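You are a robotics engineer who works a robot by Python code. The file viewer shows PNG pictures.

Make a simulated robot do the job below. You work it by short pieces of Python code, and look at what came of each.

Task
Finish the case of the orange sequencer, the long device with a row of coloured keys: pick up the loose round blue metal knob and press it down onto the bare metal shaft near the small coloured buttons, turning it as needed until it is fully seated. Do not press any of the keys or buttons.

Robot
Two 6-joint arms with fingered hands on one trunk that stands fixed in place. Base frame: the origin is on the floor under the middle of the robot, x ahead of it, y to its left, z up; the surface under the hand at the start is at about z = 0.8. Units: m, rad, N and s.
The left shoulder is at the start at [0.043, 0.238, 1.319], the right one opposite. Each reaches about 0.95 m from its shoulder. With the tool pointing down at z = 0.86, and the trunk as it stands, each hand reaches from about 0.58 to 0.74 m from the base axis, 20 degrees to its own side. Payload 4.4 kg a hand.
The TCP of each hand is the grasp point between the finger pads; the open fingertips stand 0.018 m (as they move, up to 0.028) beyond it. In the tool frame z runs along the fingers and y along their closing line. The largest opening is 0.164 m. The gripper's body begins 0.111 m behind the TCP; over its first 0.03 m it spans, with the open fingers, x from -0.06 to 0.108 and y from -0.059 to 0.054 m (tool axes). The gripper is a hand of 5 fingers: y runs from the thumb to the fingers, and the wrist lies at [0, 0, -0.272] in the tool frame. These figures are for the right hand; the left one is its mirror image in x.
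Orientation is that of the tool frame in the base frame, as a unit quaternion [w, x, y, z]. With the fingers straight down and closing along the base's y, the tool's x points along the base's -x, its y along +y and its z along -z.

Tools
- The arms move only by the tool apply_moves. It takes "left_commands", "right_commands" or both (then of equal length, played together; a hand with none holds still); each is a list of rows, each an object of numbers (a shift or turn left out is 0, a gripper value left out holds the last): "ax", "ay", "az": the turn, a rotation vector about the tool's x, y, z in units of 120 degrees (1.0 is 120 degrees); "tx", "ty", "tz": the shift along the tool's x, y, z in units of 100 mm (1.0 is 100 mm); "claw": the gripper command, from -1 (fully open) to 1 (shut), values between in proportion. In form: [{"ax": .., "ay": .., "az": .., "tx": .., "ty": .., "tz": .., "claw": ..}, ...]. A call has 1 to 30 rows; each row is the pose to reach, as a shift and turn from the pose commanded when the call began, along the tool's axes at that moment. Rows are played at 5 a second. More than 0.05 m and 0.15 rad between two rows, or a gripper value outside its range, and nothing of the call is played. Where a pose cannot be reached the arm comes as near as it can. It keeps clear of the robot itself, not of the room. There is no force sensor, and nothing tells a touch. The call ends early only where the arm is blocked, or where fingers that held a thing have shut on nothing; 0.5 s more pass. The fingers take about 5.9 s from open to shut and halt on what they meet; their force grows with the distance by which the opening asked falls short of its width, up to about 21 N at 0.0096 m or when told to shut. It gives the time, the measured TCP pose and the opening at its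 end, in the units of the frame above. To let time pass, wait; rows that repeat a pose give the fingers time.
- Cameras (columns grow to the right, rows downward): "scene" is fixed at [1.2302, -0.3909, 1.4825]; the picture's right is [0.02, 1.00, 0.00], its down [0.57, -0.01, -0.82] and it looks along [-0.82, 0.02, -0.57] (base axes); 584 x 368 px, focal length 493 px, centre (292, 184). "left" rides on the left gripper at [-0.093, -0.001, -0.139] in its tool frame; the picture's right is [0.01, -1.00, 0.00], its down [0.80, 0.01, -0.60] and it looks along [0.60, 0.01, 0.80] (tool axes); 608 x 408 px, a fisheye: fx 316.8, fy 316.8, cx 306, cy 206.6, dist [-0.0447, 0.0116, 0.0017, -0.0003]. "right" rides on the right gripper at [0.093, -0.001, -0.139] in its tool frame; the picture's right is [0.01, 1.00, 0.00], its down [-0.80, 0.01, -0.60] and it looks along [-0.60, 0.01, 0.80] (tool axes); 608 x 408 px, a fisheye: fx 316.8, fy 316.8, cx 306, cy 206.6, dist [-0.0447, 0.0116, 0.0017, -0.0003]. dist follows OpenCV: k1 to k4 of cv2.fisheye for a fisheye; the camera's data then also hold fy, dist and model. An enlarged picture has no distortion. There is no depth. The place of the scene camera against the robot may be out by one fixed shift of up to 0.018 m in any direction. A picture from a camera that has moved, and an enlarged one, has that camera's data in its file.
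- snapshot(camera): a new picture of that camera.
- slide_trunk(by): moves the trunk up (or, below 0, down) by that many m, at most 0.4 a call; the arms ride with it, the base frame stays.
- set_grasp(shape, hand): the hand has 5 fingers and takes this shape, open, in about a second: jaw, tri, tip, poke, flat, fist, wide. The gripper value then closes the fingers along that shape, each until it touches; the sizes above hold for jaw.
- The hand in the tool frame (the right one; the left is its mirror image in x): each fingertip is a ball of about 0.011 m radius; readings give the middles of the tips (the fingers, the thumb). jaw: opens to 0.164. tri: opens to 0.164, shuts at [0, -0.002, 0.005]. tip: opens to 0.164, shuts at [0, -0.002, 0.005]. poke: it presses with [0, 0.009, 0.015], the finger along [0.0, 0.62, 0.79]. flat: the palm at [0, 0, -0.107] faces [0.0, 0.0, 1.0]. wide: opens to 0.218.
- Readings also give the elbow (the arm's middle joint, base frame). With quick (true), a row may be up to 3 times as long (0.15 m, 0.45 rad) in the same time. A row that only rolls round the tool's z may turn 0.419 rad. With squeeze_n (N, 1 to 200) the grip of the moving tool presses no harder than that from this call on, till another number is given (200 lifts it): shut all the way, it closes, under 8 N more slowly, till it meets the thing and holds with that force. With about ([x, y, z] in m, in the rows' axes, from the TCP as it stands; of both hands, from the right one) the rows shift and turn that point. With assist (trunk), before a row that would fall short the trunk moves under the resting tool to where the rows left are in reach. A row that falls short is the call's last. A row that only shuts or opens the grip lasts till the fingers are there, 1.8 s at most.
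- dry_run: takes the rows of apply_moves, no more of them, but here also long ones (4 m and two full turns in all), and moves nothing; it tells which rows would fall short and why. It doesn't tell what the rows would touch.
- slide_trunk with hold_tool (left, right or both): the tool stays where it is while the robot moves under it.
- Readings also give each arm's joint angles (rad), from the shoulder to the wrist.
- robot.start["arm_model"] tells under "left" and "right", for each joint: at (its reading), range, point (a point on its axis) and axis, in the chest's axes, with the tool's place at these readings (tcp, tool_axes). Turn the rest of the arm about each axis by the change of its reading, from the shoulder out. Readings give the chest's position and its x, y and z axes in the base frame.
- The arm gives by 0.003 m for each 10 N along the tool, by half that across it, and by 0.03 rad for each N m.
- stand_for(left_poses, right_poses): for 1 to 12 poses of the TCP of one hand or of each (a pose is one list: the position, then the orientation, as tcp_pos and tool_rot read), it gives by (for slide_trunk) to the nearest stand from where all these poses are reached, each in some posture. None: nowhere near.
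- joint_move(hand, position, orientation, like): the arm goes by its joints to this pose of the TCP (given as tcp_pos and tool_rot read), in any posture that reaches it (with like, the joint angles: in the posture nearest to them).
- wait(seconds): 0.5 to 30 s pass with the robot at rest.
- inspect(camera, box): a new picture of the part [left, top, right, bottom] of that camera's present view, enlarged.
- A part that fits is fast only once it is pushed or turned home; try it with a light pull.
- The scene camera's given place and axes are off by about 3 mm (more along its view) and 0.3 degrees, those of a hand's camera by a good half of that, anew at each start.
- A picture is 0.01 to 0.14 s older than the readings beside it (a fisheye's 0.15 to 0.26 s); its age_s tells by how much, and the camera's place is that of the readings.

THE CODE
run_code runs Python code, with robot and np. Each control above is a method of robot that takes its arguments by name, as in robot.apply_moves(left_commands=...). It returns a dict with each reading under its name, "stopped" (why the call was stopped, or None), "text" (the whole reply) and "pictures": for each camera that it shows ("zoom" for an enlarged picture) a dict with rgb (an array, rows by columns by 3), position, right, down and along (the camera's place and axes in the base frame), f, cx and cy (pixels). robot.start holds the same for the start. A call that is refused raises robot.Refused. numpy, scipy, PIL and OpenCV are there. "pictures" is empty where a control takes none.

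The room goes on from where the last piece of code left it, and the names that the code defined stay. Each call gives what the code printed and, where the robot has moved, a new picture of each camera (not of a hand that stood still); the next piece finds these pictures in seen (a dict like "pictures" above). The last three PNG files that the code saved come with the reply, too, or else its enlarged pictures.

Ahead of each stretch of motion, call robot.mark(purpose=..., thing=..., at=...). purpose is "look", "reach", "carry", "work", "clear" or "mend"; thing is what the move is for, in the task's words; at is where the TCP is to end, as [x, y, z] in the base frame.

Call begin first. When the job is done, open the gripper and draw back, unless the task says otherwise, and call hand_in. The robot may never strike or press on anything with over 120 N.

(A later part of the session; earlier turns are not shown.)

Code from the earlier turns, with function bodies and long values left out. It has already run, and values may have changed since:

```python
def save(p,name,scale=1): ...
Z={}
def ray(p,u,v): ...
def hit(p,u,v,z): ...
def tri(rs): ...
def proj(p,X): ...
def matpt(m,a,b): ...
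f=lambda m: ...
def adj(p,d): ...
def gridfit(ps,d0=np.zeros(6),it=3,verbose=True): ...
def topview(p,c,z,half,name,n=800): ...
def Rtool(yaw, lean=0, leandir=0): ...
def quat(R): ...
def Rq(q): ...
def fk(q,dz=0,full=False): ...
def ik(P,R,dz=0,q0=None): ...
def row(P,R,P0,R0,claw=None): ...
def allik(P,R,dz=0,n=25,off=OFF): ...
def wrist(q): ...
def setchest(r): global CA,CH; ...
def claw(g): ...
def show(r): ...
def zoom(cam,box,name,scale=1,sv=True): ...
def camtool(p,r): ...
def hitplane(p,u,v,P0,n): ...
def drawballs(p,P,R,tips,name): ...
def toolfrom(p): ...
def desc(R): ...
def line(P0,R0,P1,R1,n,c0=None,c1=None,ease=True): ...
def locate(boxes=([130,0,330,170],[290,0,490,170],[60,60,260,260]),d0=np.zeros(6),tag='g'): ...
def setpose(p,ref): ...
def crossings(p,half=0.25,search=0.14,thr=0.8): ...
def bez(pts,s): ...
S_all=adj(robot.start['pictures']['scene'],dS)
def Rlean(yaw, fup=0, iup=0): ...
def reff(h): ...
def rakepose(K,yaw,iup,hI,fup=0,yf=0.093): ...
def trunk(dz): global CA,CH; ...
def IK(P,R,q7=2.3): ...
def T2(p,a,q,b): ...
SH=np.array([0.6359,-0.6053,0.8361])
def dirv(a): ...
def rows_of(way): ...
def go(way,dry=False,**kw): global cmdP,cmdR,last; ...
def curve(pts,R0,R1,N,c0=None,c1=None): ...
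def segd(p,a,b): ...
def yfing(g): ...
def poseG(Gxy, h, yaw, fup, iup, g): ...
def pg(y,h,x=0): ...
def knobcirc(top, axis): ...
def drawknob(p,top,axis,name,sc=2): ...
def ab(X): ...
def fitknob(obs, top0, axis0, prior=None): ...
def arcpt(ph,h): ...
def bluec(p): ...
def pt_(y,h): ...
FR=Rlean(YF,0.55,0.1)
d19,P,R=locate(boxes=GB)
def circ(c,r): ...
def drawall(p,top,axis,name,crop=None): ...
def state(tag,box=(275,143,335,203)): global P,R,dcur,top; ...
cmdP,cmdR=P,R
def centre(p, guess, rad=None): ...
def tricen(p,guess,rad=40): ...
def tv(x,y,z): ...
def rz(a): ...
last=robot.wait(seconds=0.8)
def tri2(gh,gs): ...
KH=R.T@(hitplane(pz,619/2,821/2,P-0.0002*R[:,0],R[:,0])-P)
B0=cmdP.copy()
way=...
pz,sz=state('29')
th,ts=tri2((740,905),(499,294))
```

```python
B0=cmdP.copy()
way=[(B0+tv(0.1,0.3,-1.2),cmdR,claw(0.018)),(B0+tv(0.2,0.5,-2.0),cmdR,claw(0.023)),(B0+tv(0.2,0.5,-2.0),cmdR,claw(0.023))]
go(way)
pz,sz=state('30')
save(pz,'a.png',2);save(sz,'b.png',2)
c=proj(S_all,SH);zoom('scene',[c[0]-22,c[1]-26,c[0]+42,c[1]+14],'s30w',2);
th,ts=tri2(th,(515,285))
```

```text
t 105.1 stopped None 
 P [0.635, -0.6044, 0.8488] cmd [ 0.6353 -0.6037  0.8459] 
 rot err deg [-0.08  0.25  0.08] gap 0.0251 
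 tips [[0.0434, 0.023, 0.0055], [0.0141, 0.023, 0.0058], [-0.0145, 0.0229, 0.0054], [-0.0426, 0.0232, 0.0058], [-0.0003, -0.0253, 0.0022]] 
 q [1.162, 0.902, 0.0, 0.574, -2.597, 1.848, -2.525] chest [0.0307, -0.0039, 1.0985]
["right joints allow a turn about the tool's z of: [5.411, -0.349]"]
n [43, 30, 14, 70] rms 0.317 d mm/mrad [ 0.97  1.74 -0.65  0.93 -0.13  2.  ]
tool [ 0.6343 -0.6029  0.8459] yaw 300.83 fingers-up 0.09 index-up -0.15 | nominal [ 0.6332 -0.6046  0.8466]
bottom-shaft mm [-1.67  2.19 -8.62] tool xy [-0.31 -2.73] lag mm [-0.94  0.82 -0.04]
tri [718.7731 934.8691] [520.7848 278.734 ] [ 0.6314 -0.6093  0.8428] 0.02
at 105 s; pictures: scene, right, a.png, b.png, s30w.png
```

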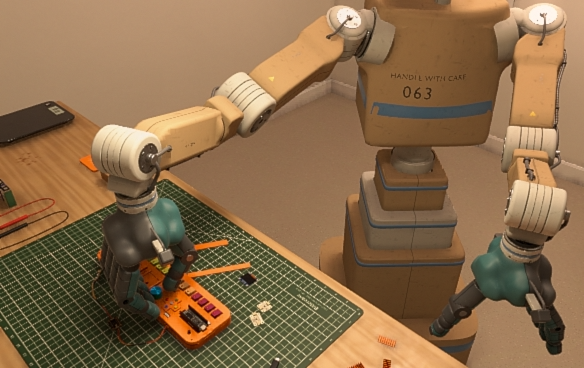

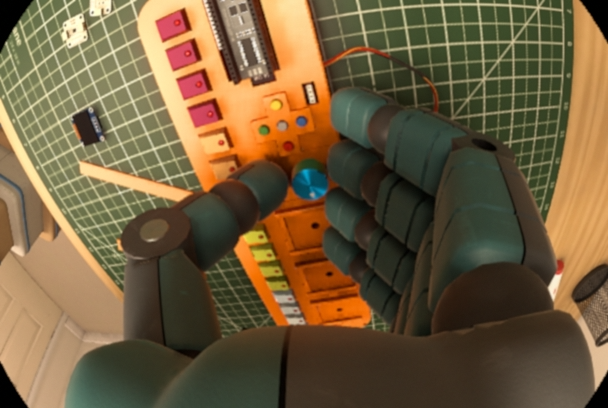

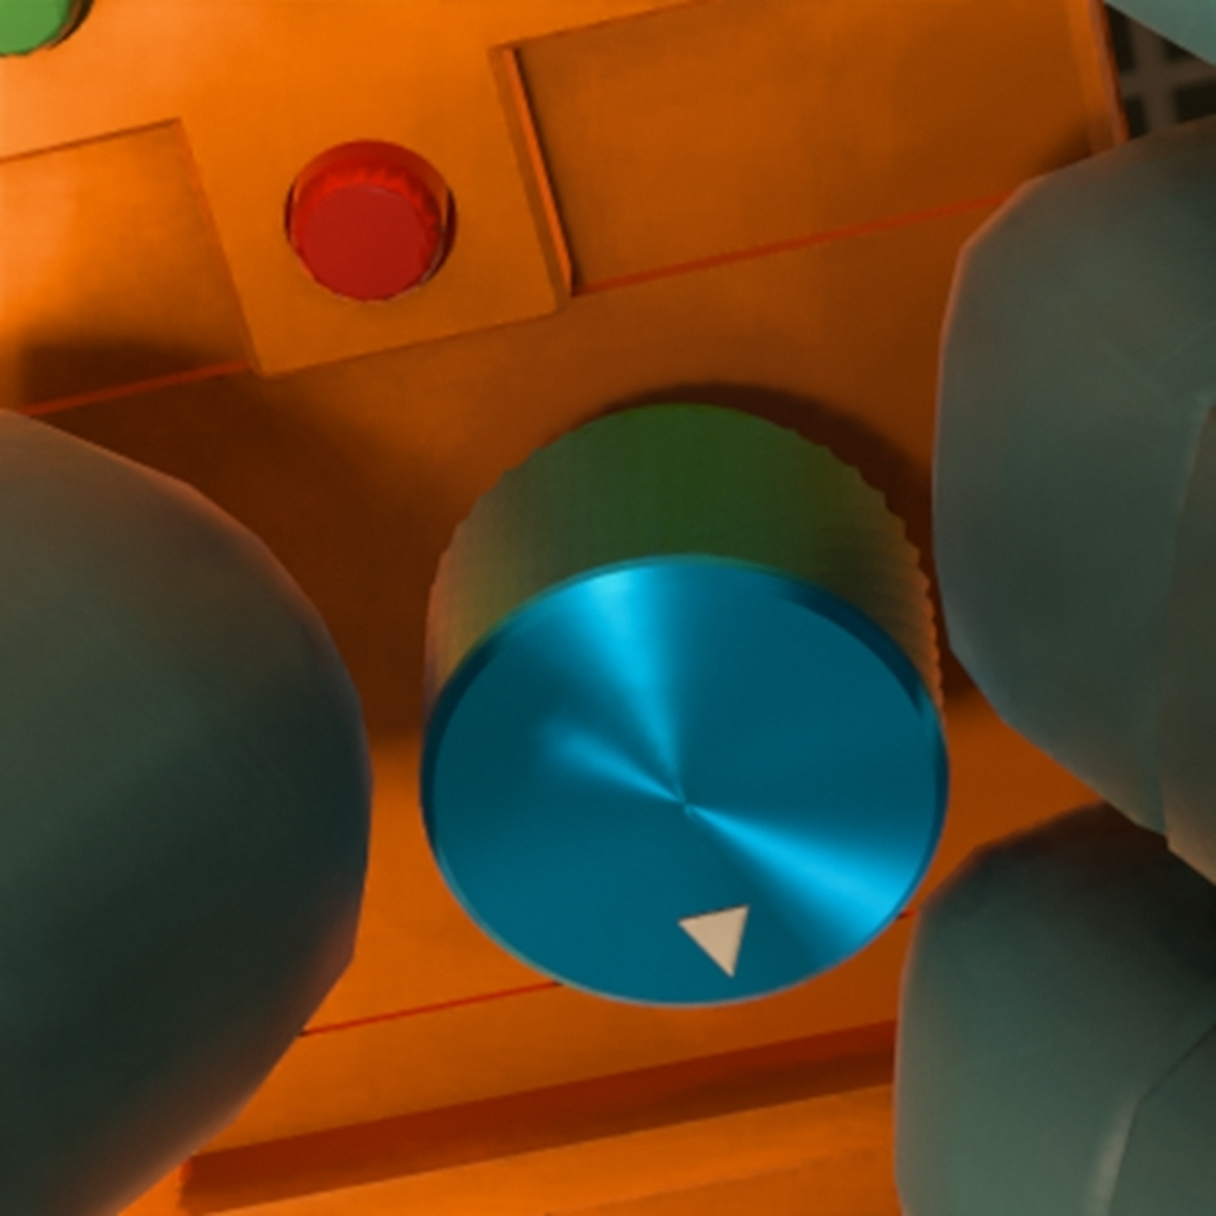

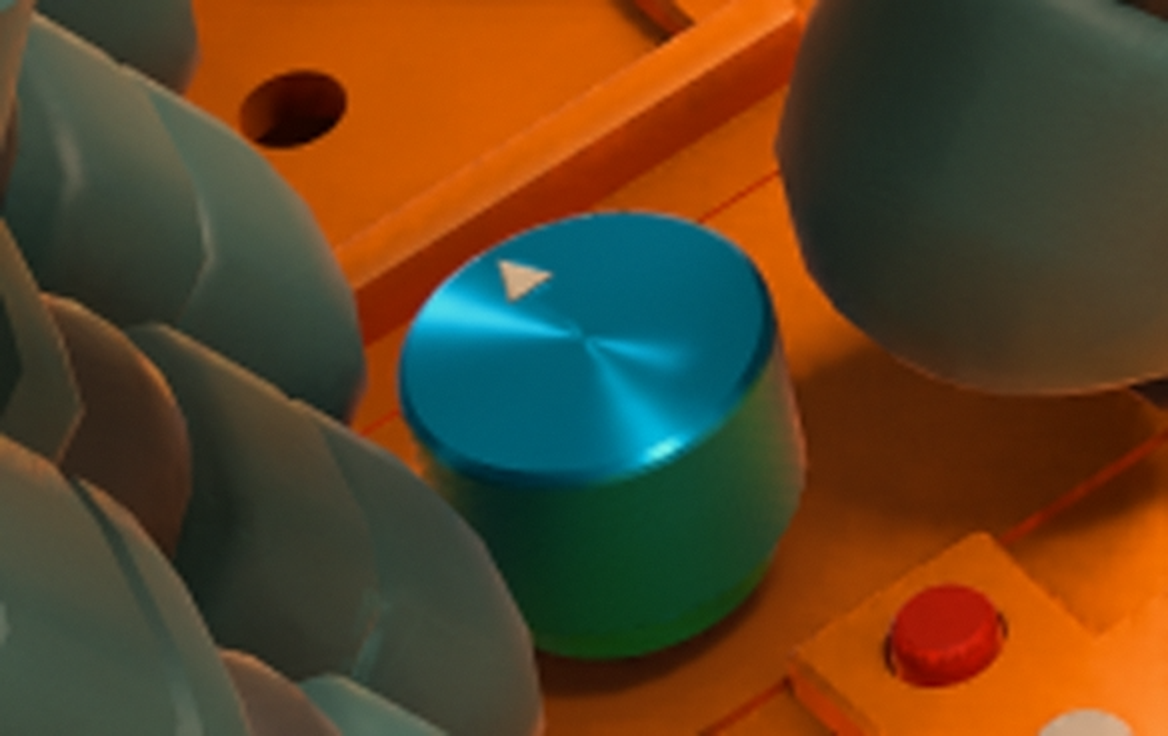

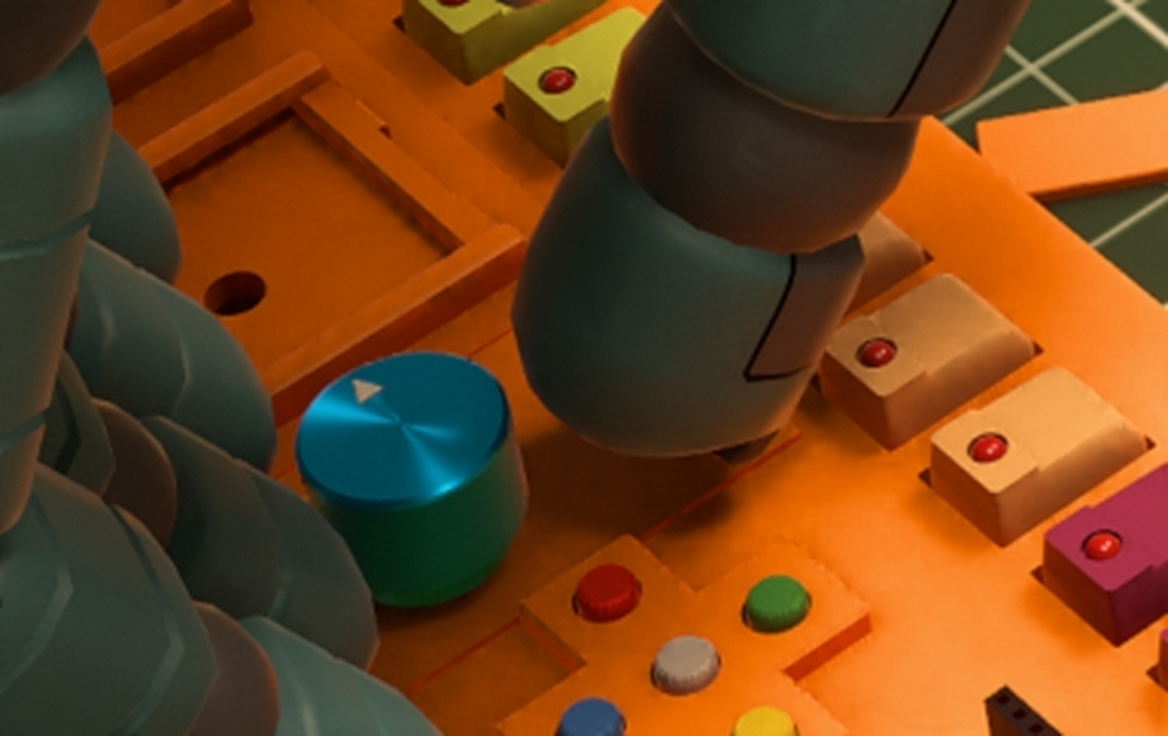

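```python
import inspect as _i
print(cmdP,cmdR)
for c in ['scene','right']:
    r=robot.snapshot(camera=c)
    p=r['pictures'][c]
    from PIL import Image
    Image.fromarray(p['rgb']).resize((p['rgb'].shape[1]*2,p['rgb'].shape[0]*2),Image.LANCZOS).save(c+'.png')
print(r['text'])
```

```text
[ 0.6353 -0.6037  0.8459] [[ 0.8602  0.5099  0.0036]
 [ 0.5099 -0.8602 -0.0029]
 [ 0.0016  0.0043 -1.    ]]
taken
at 105 s; pictures: scene.png, right.png
```

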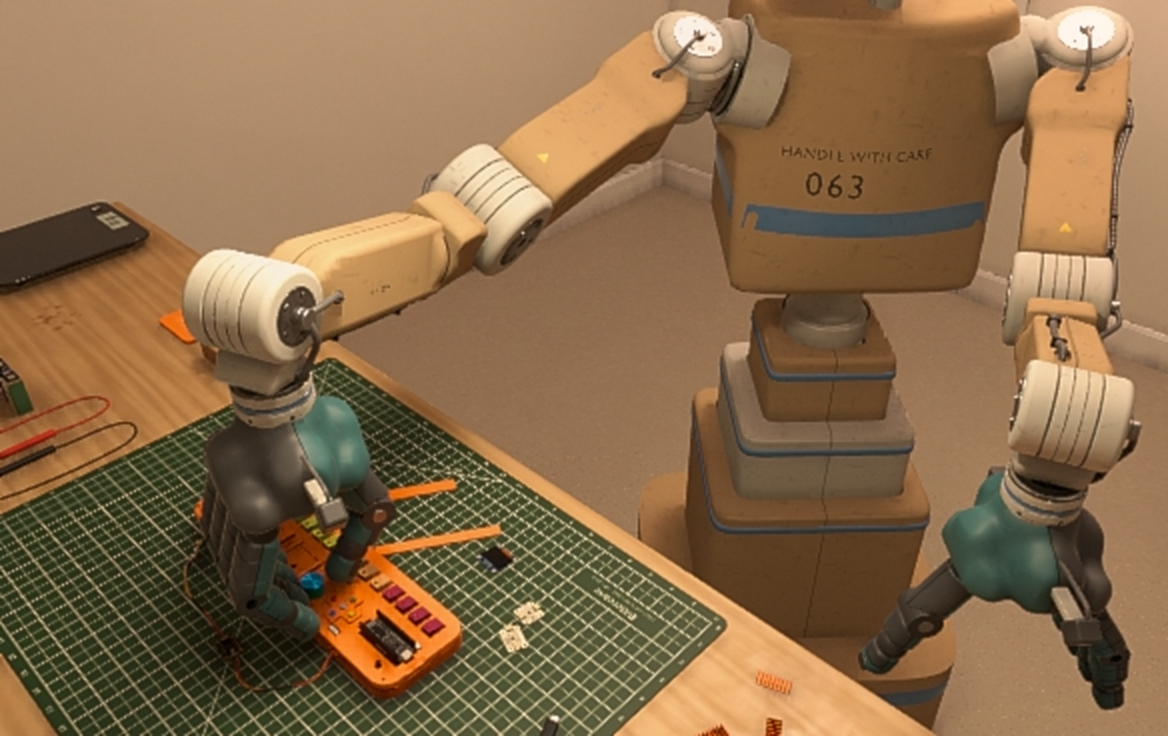

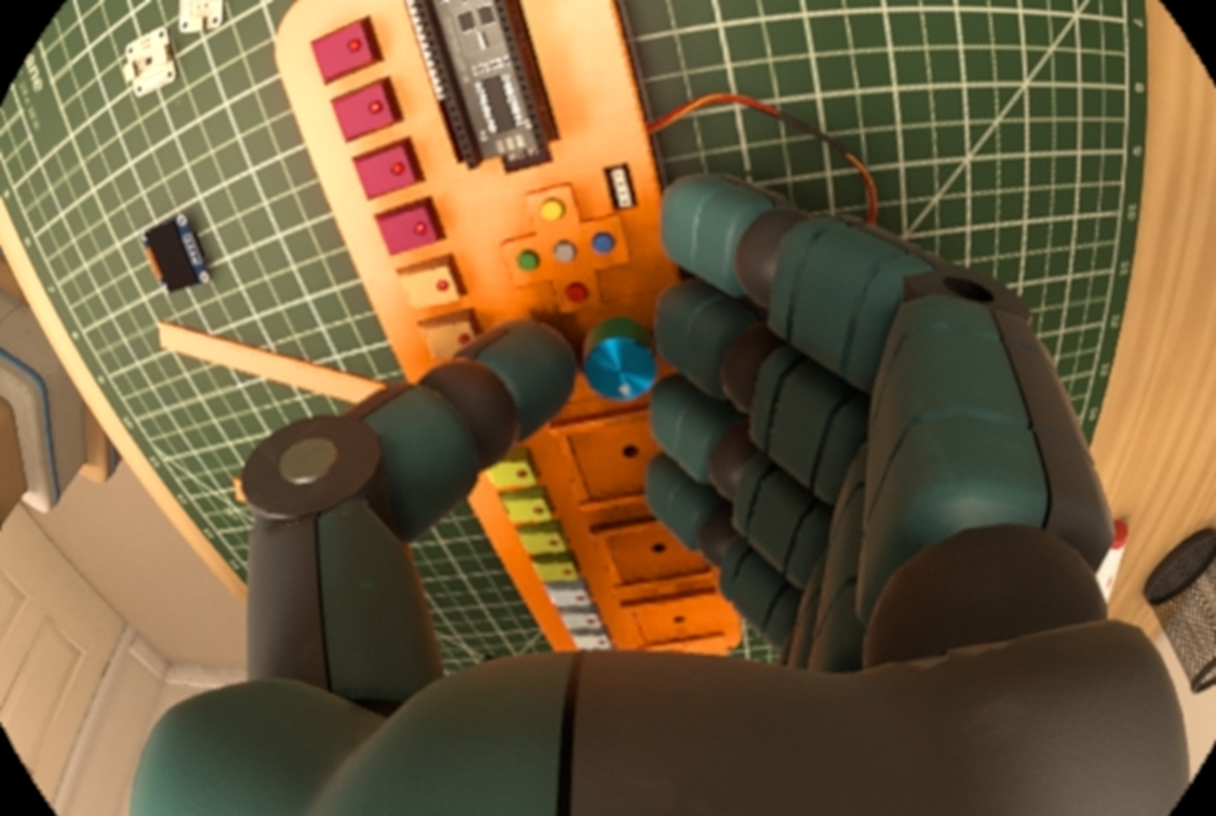

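```python
pz,sz=state('q0')
th,ts=tri2((718.8,934.9),(520.8,278.7))
save(pz,'a.png');save(sz,'b.png')
print(P,R,FR)
print(last['text'])
```

```text
n [43, 30, 14, 70] rms 0.316 d mm/mrad [ 0.97  1.74 -0.65  0.92 -0.12  2.  ]
tool [ 0.6343 -0.6029  0.8459] yaw 300.83 fingers-up 0.09 index-up -0.15 | nominal [ 0.6332 -0.6046  0.8466]
bottom-shaft mm [-1.67  2.19 -8.62] tool xy [-0.31 -2.73] lag mm [-0.94  0.82 -0.04]
tri [718.7676 934.8695] [520.7631 278.7434] [ 0.6314 -0.6093  0.8428] 0.02
[ 0.6343 -0.6029  0.8459] [[ 0.8587  0.5125 -0.0015]
 [ 0.5125 -0.8587 -0.0027]
 [-0.0027  0.0016 -1.    ]] [[ 0.8625  0.506   0.0064]
 [ 0.506  -0.8625 -0.0074]
 [ 0.0017  0.0096 -1.    ]]
time: 105.1
left_tcp_pos: [0.661, -0.0084, 0.7622]
left_tool_rot: [-0.003, -0.002, 1.0, 0.002]
left_finger_gap: 0.1639
left_shape: jaw
left_fingertips: [[-0.0432, 0.0924, 0.0067], [-0.015, 0.0928, 0.0057], [0.014, 0.0929, 0.0062], [0.0429, 0.0931, 0.0059], [0.0001, -0.0971, 0.0038]]
left_joint angles: [1.21, -0.12, 0.0, 0.867, 0.105, -1.909, 2.012]
left_elbow: [0.3637, 0.1254, 0.9596]
right_tcp_pos: [0.635, -0.6044, 0.8488]
right_tool_rot: [0.002, 0.964, 0.265, -0.001]
right_finger_gap: 0.0251
right_shape: tri
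right_fingertips: [[0.0434, 0.023, 0.0055], [0.0141, 0.023, 0.0058], [-0.0145, 0.0229, 0.0054], [-0.0426, 0.0232, 0.0058], [-0.0003, -0.0253, 0.0022]]
right_joint angles: [1.162, 0.902, 0.0, 0.574, -2.597, 1.848, -2.525]
right_elbow: [0.337, -0.4548, 1.0615]
right joints allow a turn about the tool's z of: [5.411, -0.349]
trunk travel left (down, up): [-0.352, 0.39]
chest position: [0.0307, -0.0039, 1.0985]
chest axes: [[0.9959, 0.0003, -0.0908], [0.0, 1.0, 0.0039], [0.0908, -0.0038, 0.9959]]
at 105 s; pictures: a.png, b.png
```

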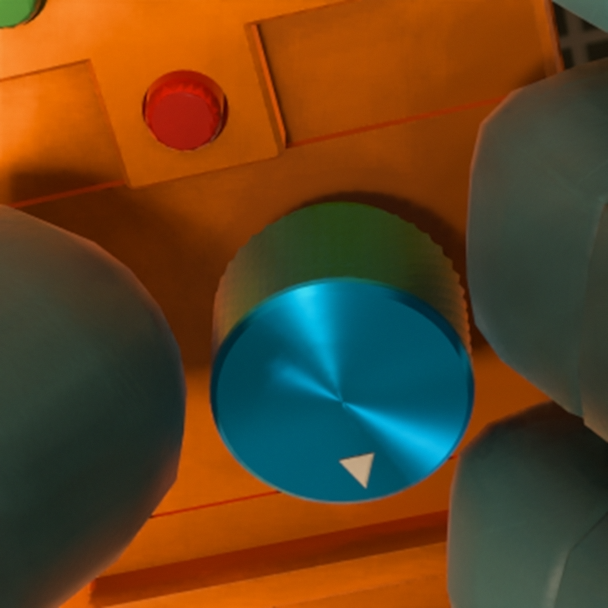

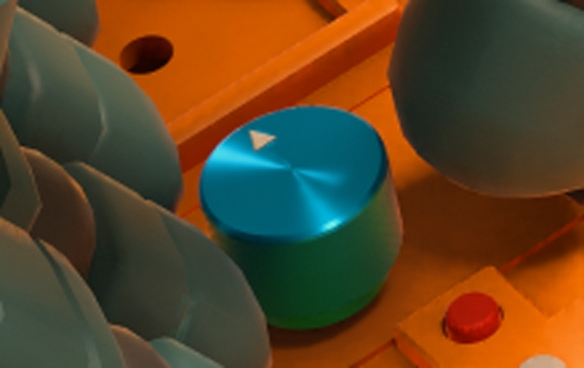

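```python
P0=cmdP.copy();R0=cmdR.copy()
robot.mark(purpose='work',thing='blue knob',at=[float(v) for v in P0+tv(0,1.2,-3.5)+np.array([0,0,0.003])])
Pu=P0+tv(0,0,3.2)
r=go([(Pu,R0,claw(0.023)),(Pu,R0,1.0)],squeeze_n=16)
pz,sz=state('q1')
th,ts=tri2((718.8,925),(520.8,278.7))
save(pz,'a.png');save(sz,'b.png')
```

```text
t 107.6 stopped None 
 P [0.6345, -0.6043, 0.8512] cmd [ 0.6353 -0.6037  0.8491] 
 rot err deg [-0.08  0.25  0.08] gap 0.0108 
 tips [[0.0432, 0.0135, 0.0061], [0.0145, 0.0146, 0.0066], [-0.0139, 0.0136, 0.0063], [-0.0429, 0.0136, 0.0057], [0.0002, -0.02, 0.0025]] 
 q [1.168, 0.902, 0.0, 0.572, -2.601, 1.852, -2.527] chest [0.0307, -0.0041, 1.0985]
["right joints allow a turn about the tool's z of: [5.411, -0.349]"]
n [46, 31, 16, 72] rms 0.473 d mm/mrad [ 0.63  1.09 -1.41 -0.74 -0.95  3.16]
tool [ 0.6347 -0.6032  0.8485] yaw 300.84 fingers-up 0.08 index-up -0.17 | nominal [ 0.6338 -0.604   0.8499]
bottom-shaft mm [-1.25  1.82 -6.05] tool xy [-0.14 -2.2 ] lag mm [-0.52  0.45 -0.68]
tri [696.8662 904.2369] [526.7529 276.9554] [ 0.631  -0.6092  0.8425] 0.1
at 108 s; pictures: scene, right, a.png, b.png
```

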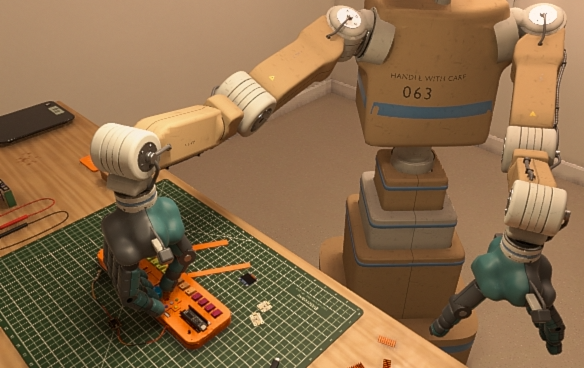

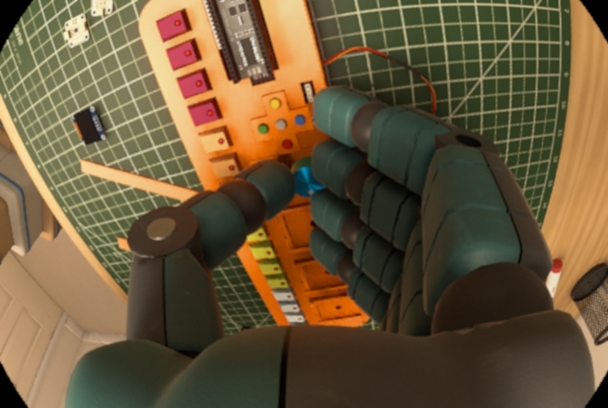

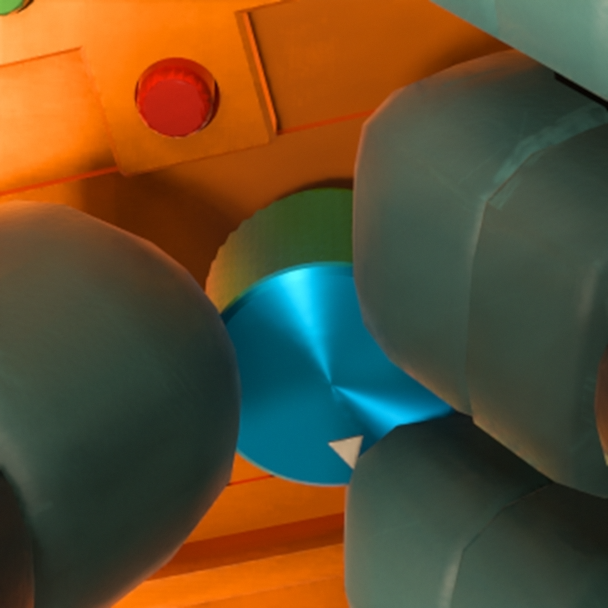

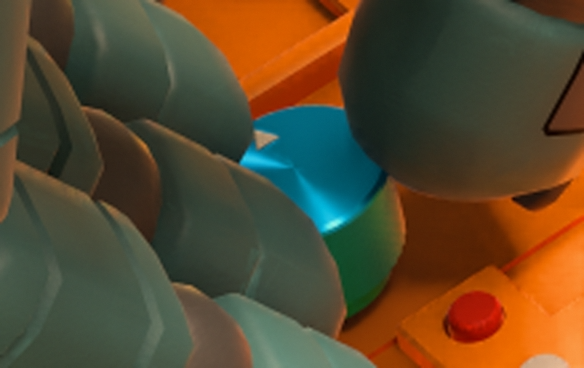

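```python
def redcen(p,g,rad=70):
    im=np.asarray(p['rgb']).astype(float);g=np.array(g)/2
    yy,xx=np.mgrid[:im.shape[0],:im.shape[1]]
    m=((xx-g[0])**2+(yy-g[1])**2<(rad/2)**2)&(im[...,1]<0.2*im[...,0])&(im[...,0]>120)
    return np.array([xx[m].mean(),yy[m].mean()])*2,m.sum()
print('red q0',redcen(Z['sq0'],(946,636)),'q1',redcen(Z['sq1'],(946,636)))
r=go([(Pu+tv(0,0.1,-2),R0,1.0),(Pu+tv(0,0.5,-4),R0,1.0),(Pu+tv(0,1.0,-6),R0,1.0)])
pz,sz=state('q2')
print('red q2',redcen(Z['sq2'],(946,636)))
save(pz,'a.png');save(sz,'b.png',2)
```

```text
red q0 (array([945.9071, 634.5445]), np.int64(2002)) q1 (array([950.4167, 632.7116]), np.int64(1987))
t 108.7 stopped None 
 P [0.6342, -0.6058, 0.849] cmd [ 0.6358 -0.6045  0.8431] 
 rot err deg [-0.02  0.03  0.08] gap 0.0104 
 tips [[0.0422, 0.0134, 0.0061], [0.0148, 0.0135, 0.0059], [-0.0144, 0.0136, 0.0063], [-0.0428, 0.0122, 0.0057], [0.0002, -0.02, 0.0025]] 
 q [1.175, 0.901, 0.0, 0.553, -2.604, 1.84, -2.534] chest [0.0298, -0.0031, 1.0991]
["right joints allow a turn about the tool's z of: [5.585, -0.349]"]
n [45, 30, 16, 73] rms 0.477 d mm/mrad [-0.04  2.55 -1.65  0.32  1.67  1.46]
tool [ 0.635  -0.6036  0.8476] yaw 300.84 fingers-up 0.19 index-up -0.04 | nominal [ 0.6352 -0.6061  0.8491]
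bottom-shaft mm [-1.01  1.43 -6.91] tool xy [-0.13 -1.74] lag mm [-0.79  0.93  4.47]
red q2 (array([950.1225, 633.6195]), np.int64(1992))
at 109 s; pictures: scene, a.png, b.png
```

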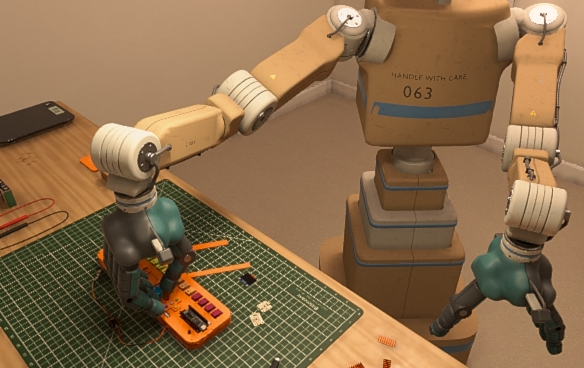

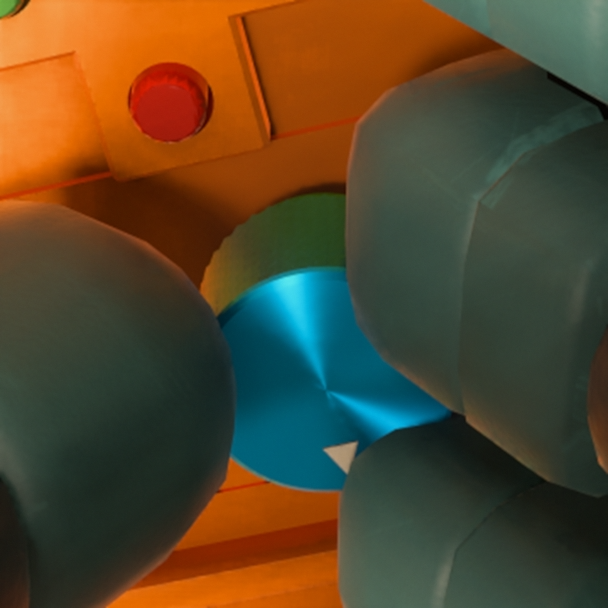

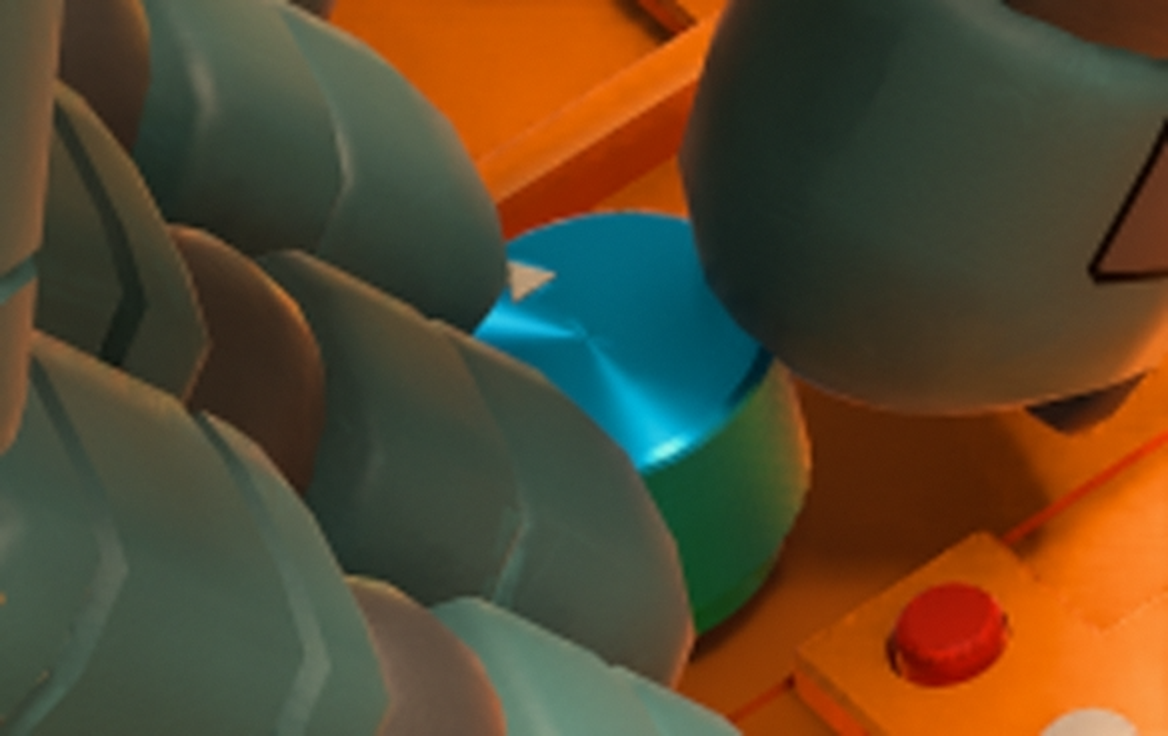

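```python
print(list(Z.keys()))
th,ts=tri2((686,912),(527,278))
print({k:(np.asarray(v['rgb']).shape,round(float(v['f']))) for k,v in Z.items()})
```

```text
['s_shaft', 's_knob', 'l_knob', 'r_a', 'r_b', 'l_a', 's_a', 's_b', 's_c', 'l_b', 'l_shaft560', 'l_shaft590', 's_env', 's_hand', 'h1_g', 'h1_k', 'h1_f', 'h1_s', 'h1_s2', 'h1_l', 'h1_la', 'h1_lb', 'g0', 'g1', 'g2', 'h2_f', 'h2_s', 'h2_l', 'h2_k', 'h3_k', 'h3_s', 'h4_k', 'h4_s', 'd_c', 'd_k', 'd_w', 'bore', 'g3', 'sh5', 'cab5', 'board5', 'r6', 's6', 'r7', 'r8', 'r9', 's9', 'r10', 's10', 'r11', 'r11k', 'r12', 'r12b', 's12', 'r13', 's14', 'r14', 's15', 'r15', 's16', 'r16', 'r17', 's17', 'r18', 's18', 'r19', 's19', 'r19z', 's19z', 's_env2', 'tmp', 'r20', 's20', 'r21', 's21', 'r22', 's22', 'r23', 's23', 'r24', 's24', 'r25', 's25', 'r26', 's26', 'r27', 's27', 'r28', 's28', 'r29', 's29', 'r30', 's30', 's30w', 'rq0', 'sq0', 'rq1', 'sq1', 'rq2', 'sq2']
tri [686.4959 910.944 ] [525.7065 278.922 ] [ 0.6314 -0.6091  0.8428] 0.04
{'s_shaft': ((368, 584, 3), 7882), 's_knob': ((368, 584, 3), 7882), 'l_knob': ((608, 608, 3), 1109), 'r_a': ((608, 608, 3), 1098), 'r_b': ((608, 608, 3), 768), 'l_a': ((608, 608, 3), 263), 's_a': ((368, 584, 3), 1511), 's_b': ((368, 584, 3), 1511), 's_c': ((368, 584, 3), 1511), 'l_b': ((608, 608, 3), 996), 'l_shaft560': ((608, 608, 3), 293), 'l_shaft590': ((608, 608, 3), 324), 's_env': ((368, 584, 3), 3420), 's_hand': ((368, 584, 3), 1798), 'h1_g': ((608, 608, 3), 406), 'h1_k': ((608, 608, 3), 1824), 'h1_f': ((608, 608, 3), 772), 'h1_s': ((368, 584, 3), 2997), 'h1_s2': ((368, 584, 3), 7192), 'h1_l': ((608, 608, 3), 1515), 'h1_la': ((608, 608, 3), 1088), 'h1_lb': ((608, 608, 3), 1045), 'g0': ((608, 608, 3), 649), 'g1': ((608, 608, 3), 1029), 'g2': ((608, 608, 3), 1154), 'h2_f': ((608, 608, 3), 1132), 'h2_s':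 ((368, 584, 3), 4495), 'h2_l': ((608, 608, 3), 1515), 'h2_k': ((608, 608, 3), 1862), 'h3_k': ((608, 608, 3), 1862), 'h3_s': ((368, 584, 3), 4495), 'h4_k': ((608, 608, 3), 1862), 'h4_s': ((368, 584, 3), 5993), 'd_c': ((368, 584, 3), 1511), 'd_k': ((368, 584, 3), 5993), 'd_w': ((368, 584, 3), 916), 'bore': ((608, 608, 3), 2268), 'g3': ((608, 608, 3), 590), 'sh5': ((608, 608, 3), 2268), 'cab5': ((608, 608, 3), 870), 'board5': ((368, 584, 3), 5179), 'r6': ((608, 608, 3), 960), 's6': ((368, 584, 3), 2247), 'r7': ((608, 608, 3), 960), 'r8': ((608, 608, 3), 960), 'r9': ((608, 608, 3), 1173), 's9': ((368, 584, 3), 2997), 'r10': ((608, 608, 3), 1212), 's10': ((368, 584, 3), 5993), 'r11': ((608, 608, 3), 1070), 'r11k': ((608, 608, 3), 2268), 'r12': ((608, 608, 3), 1070), 'r12b': ((608, 608, 3), 1070), 's12': ((368, 584, 3), 4495), 'r13': ((608, 608, 3), 1070), 's14': ((368, 584, 3), 4495), 'r14': ((608, 608, 3), 1852), 's15': ((368, 584, 3), 4495), 'r15': ((608, 608, 3), 1862), 's16': ((368, 584, 3), 4495), 'r16': ((608, 608, 3), 1862), 'r17': ((608, 608, 3), 1862), 's17': ((368, 584, 3), 4495), 'r18': ((608, 608, 3), 1862), 's18': ((368, 584, 3), 4495), 'r19': ((608, 608, 3), 1862), 's19': ((368, 584, 3), 4495), 'r19z': ((608, 608, 3), 2268), 's19z': ((368, 584, 3), 7882), 's_env2': ((368, 584, 3), 3420), 'tmp': ((608, 608, 3), 2268), 'r20': ((608, 608, 3), 2268), 's20': ((368, 584, 3), 7882), 'r21': ((608, 608, 3), 2268), 's21': ((368, 584, 3), 7882), 'r22': ((608, 608, 3), 2268), 's22': ((368, 584, 3), 7882), 'r23': ((608, 608, 3), 2268), 's23': ((368, 584, 3), 7882), 'r24': ((608, 608, 3), 2268), 's24': ((368, 584, 3), 7882), 'r25': ((608, 608, 3), 2268), 's25': ((368, 584, 3), 7882), 'r26': ((608, 608, 3), 2268), 's26': ((368, 584, 3), 7882), 'r27': ((608, 608, 3), 2268), 's27':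 ((368, 584, 3), 7882), 'r28': ((608, 608, 3), 2268), 's28': ((368, 584, 3), 7882), 'r29': ((608, 608, 3), 2268), 's29': ((368, 584, 3), 7882), 'r30': ((608, 608, 3), 2268), 's30': ((368, 584, 3), 7882), 's30w': ((368, 584, 3), 4495), 'rq0': ((608, 608, 3), 2268), 'sq0': ((368, 584, 3), 7882), 'rq1': ((608, 608, 3), 2268), 'sq1': ((368, 584, 3), 7882), 'rq2': ((608, 608, 3), 2268), 'sq2': ((368, 584, 3), 7882)}
at 109 s; pictures: none, as the robot has not moved
```

```python
def mont(keys,name,cols=2,sc=1):
    ims=[Image.fromarray(np.asarray(Z[k]['rgb']).astype(np.uint8)) for k in keys]
    w=max(i.width for i in ims);h=max(i.height for i in ims)
    M=Image.new('RGB',(w*cols,h*((len(ims)+cols-1)//cols)))
    for n,i in enumerate(ims): M.paste(i,((n%cols)*w,(n//cols)*h))
    if sc!=1: M=M.resize((int(M.width*sc),int(M.height*sc)),Image.LANCZOS)
    M.save(name)
mont(['bore','sh5','r11k','r20'],'a.png')
mont(['s_shaft','h1_s2','s20','s21','s22','s23'],'b.png')
mont(['s24','s25','s26','s27','s28','s29','s30','sq2'],'c.png')
```

```text
at 109 s; pictures: a.png, b.png, c.png
```

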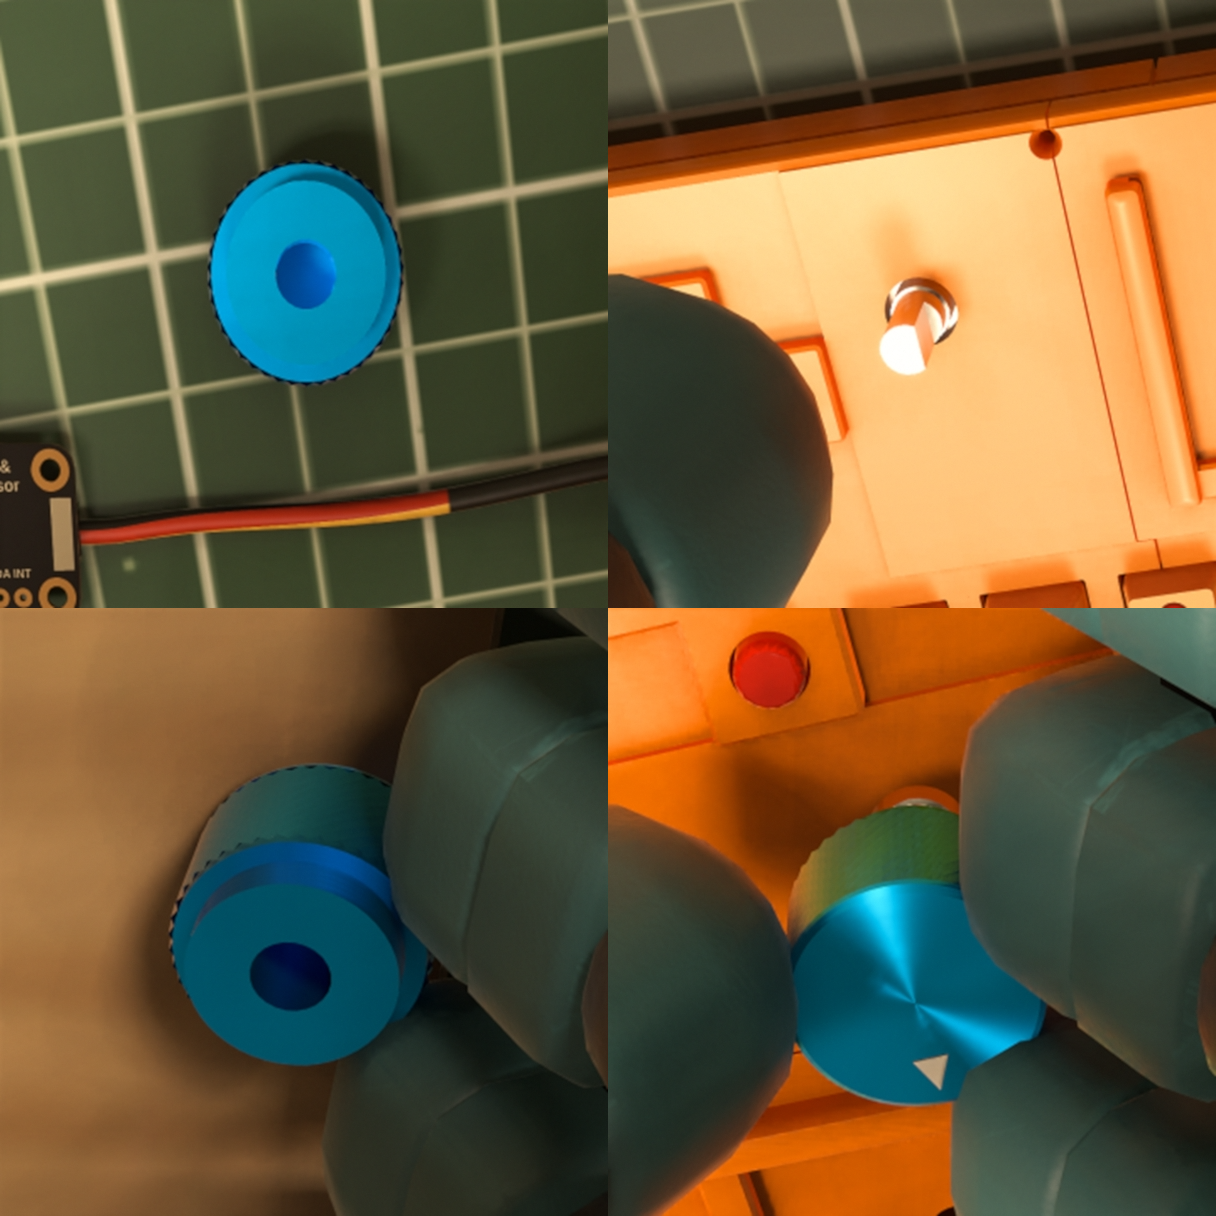

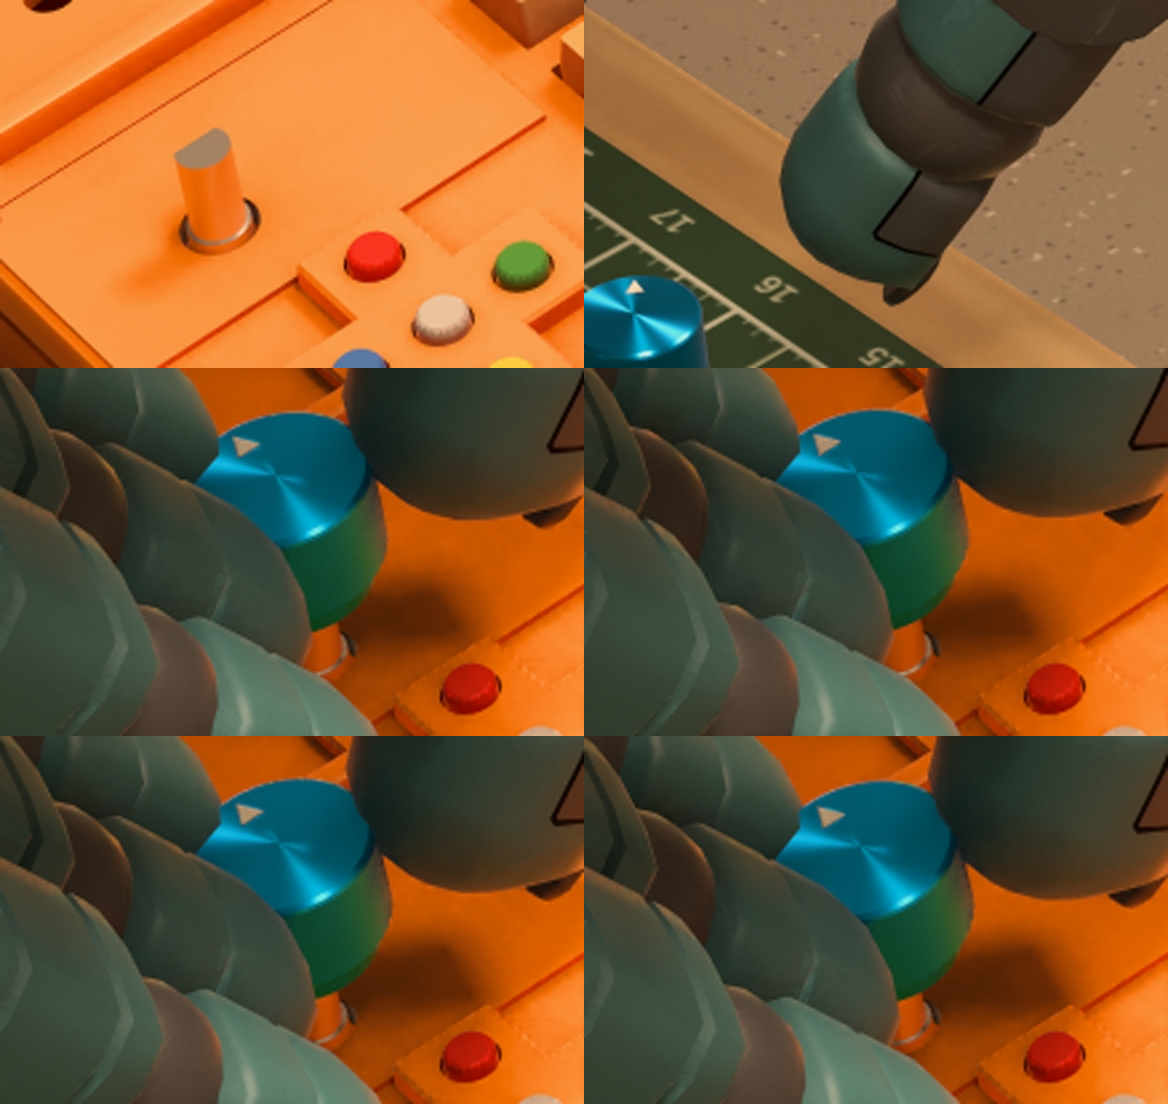

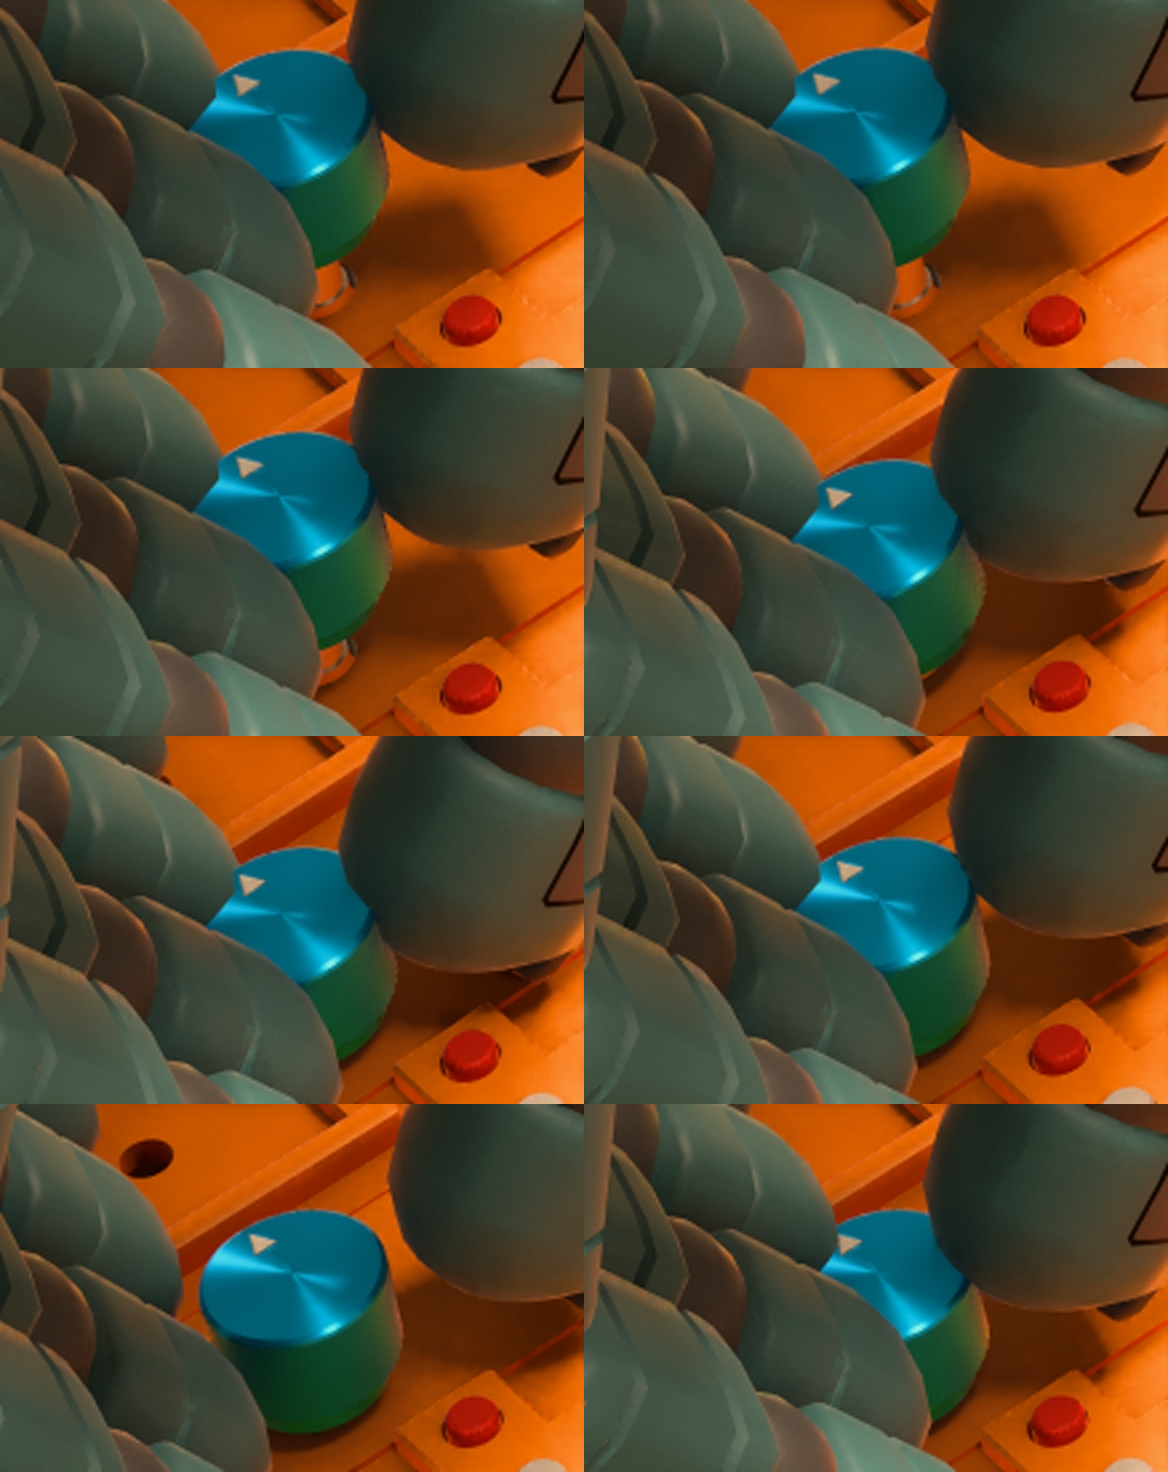

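```python
import cv2
def enh(k,box,sc):
    im=np.asarray(Z[k]['rgb']).astype(np.float32)[box[1]:box[3],box[0]:box[2]]
    im=cv2.GaussianBlur(im,(0,0),0.8)
    outs=[]
    big=cv2.resize(im,None,fx=sc,fy=sc,interpolation=cv2.INTER_CUBIC)
    outs.append(np.clip(big,0,255))
    for c in (1,2):
        ch=big[...,c];h,w=ch.shape
        cc=ch[h//4:3*h//4,w//4:3*w//4]
        lo,hi=np.percentile(cc,1),np.percentile(cc,99)
        g=np.clip((ch-lo)/(hi-lo),0,1)*255
        outs.append(np.dstack([g]*3))
    return np.hstack(outs).astype(np.uint8)
A=enh('bore',(256,225,356,325),4);B=enh('r11k',(240,318,340,418),4)
Image.fromarray(np.vstack([A,B])).save('a.png')
im=Image.fromarray(np.asarray(Z['sh5']['rgb']).astype(np.uint8)).crop((250,260,380,390)).resize((910,910),Image.BICUBIC);im.save('b.png')
for k,px in (('bore',(305,275)),('sh5',(310,325)),('r11k',(290,368))):
    p=Z[k];d=np.array(p['along'])+np.array(p['right'])*(px[0]-p['cx'])/p['f']+np.array(p['down'])*(px[1]-p['cy'])/p['f'];d/=np.linalg.norm(d)
    print(k,p['position'],d,np.degrees(np.arccos(-d[2])))
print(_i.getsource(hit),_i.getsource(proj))
```

```text
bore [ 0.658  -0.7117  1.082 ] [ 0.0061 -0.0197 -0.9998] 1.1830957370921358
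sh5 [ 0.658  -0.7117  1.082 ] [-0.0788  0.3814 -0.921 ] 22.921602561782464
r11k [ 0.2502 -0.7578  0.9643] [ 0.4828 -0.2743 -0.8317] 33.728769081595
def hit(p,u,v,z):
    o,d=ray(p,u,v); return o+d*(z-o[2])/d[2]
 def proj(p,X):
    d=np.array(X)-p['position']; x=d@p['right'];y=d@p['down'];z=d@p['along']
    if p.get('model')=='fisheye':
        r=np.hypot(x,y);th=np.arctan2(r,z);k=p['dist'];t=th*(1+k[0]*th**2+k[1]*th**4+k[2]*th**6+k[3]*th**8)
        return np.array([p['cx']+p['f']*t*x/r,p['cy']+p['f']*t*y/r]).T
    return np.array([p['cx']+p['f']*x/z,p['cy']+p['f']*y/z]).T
at 109 s; pictures: a.png, b.png
```

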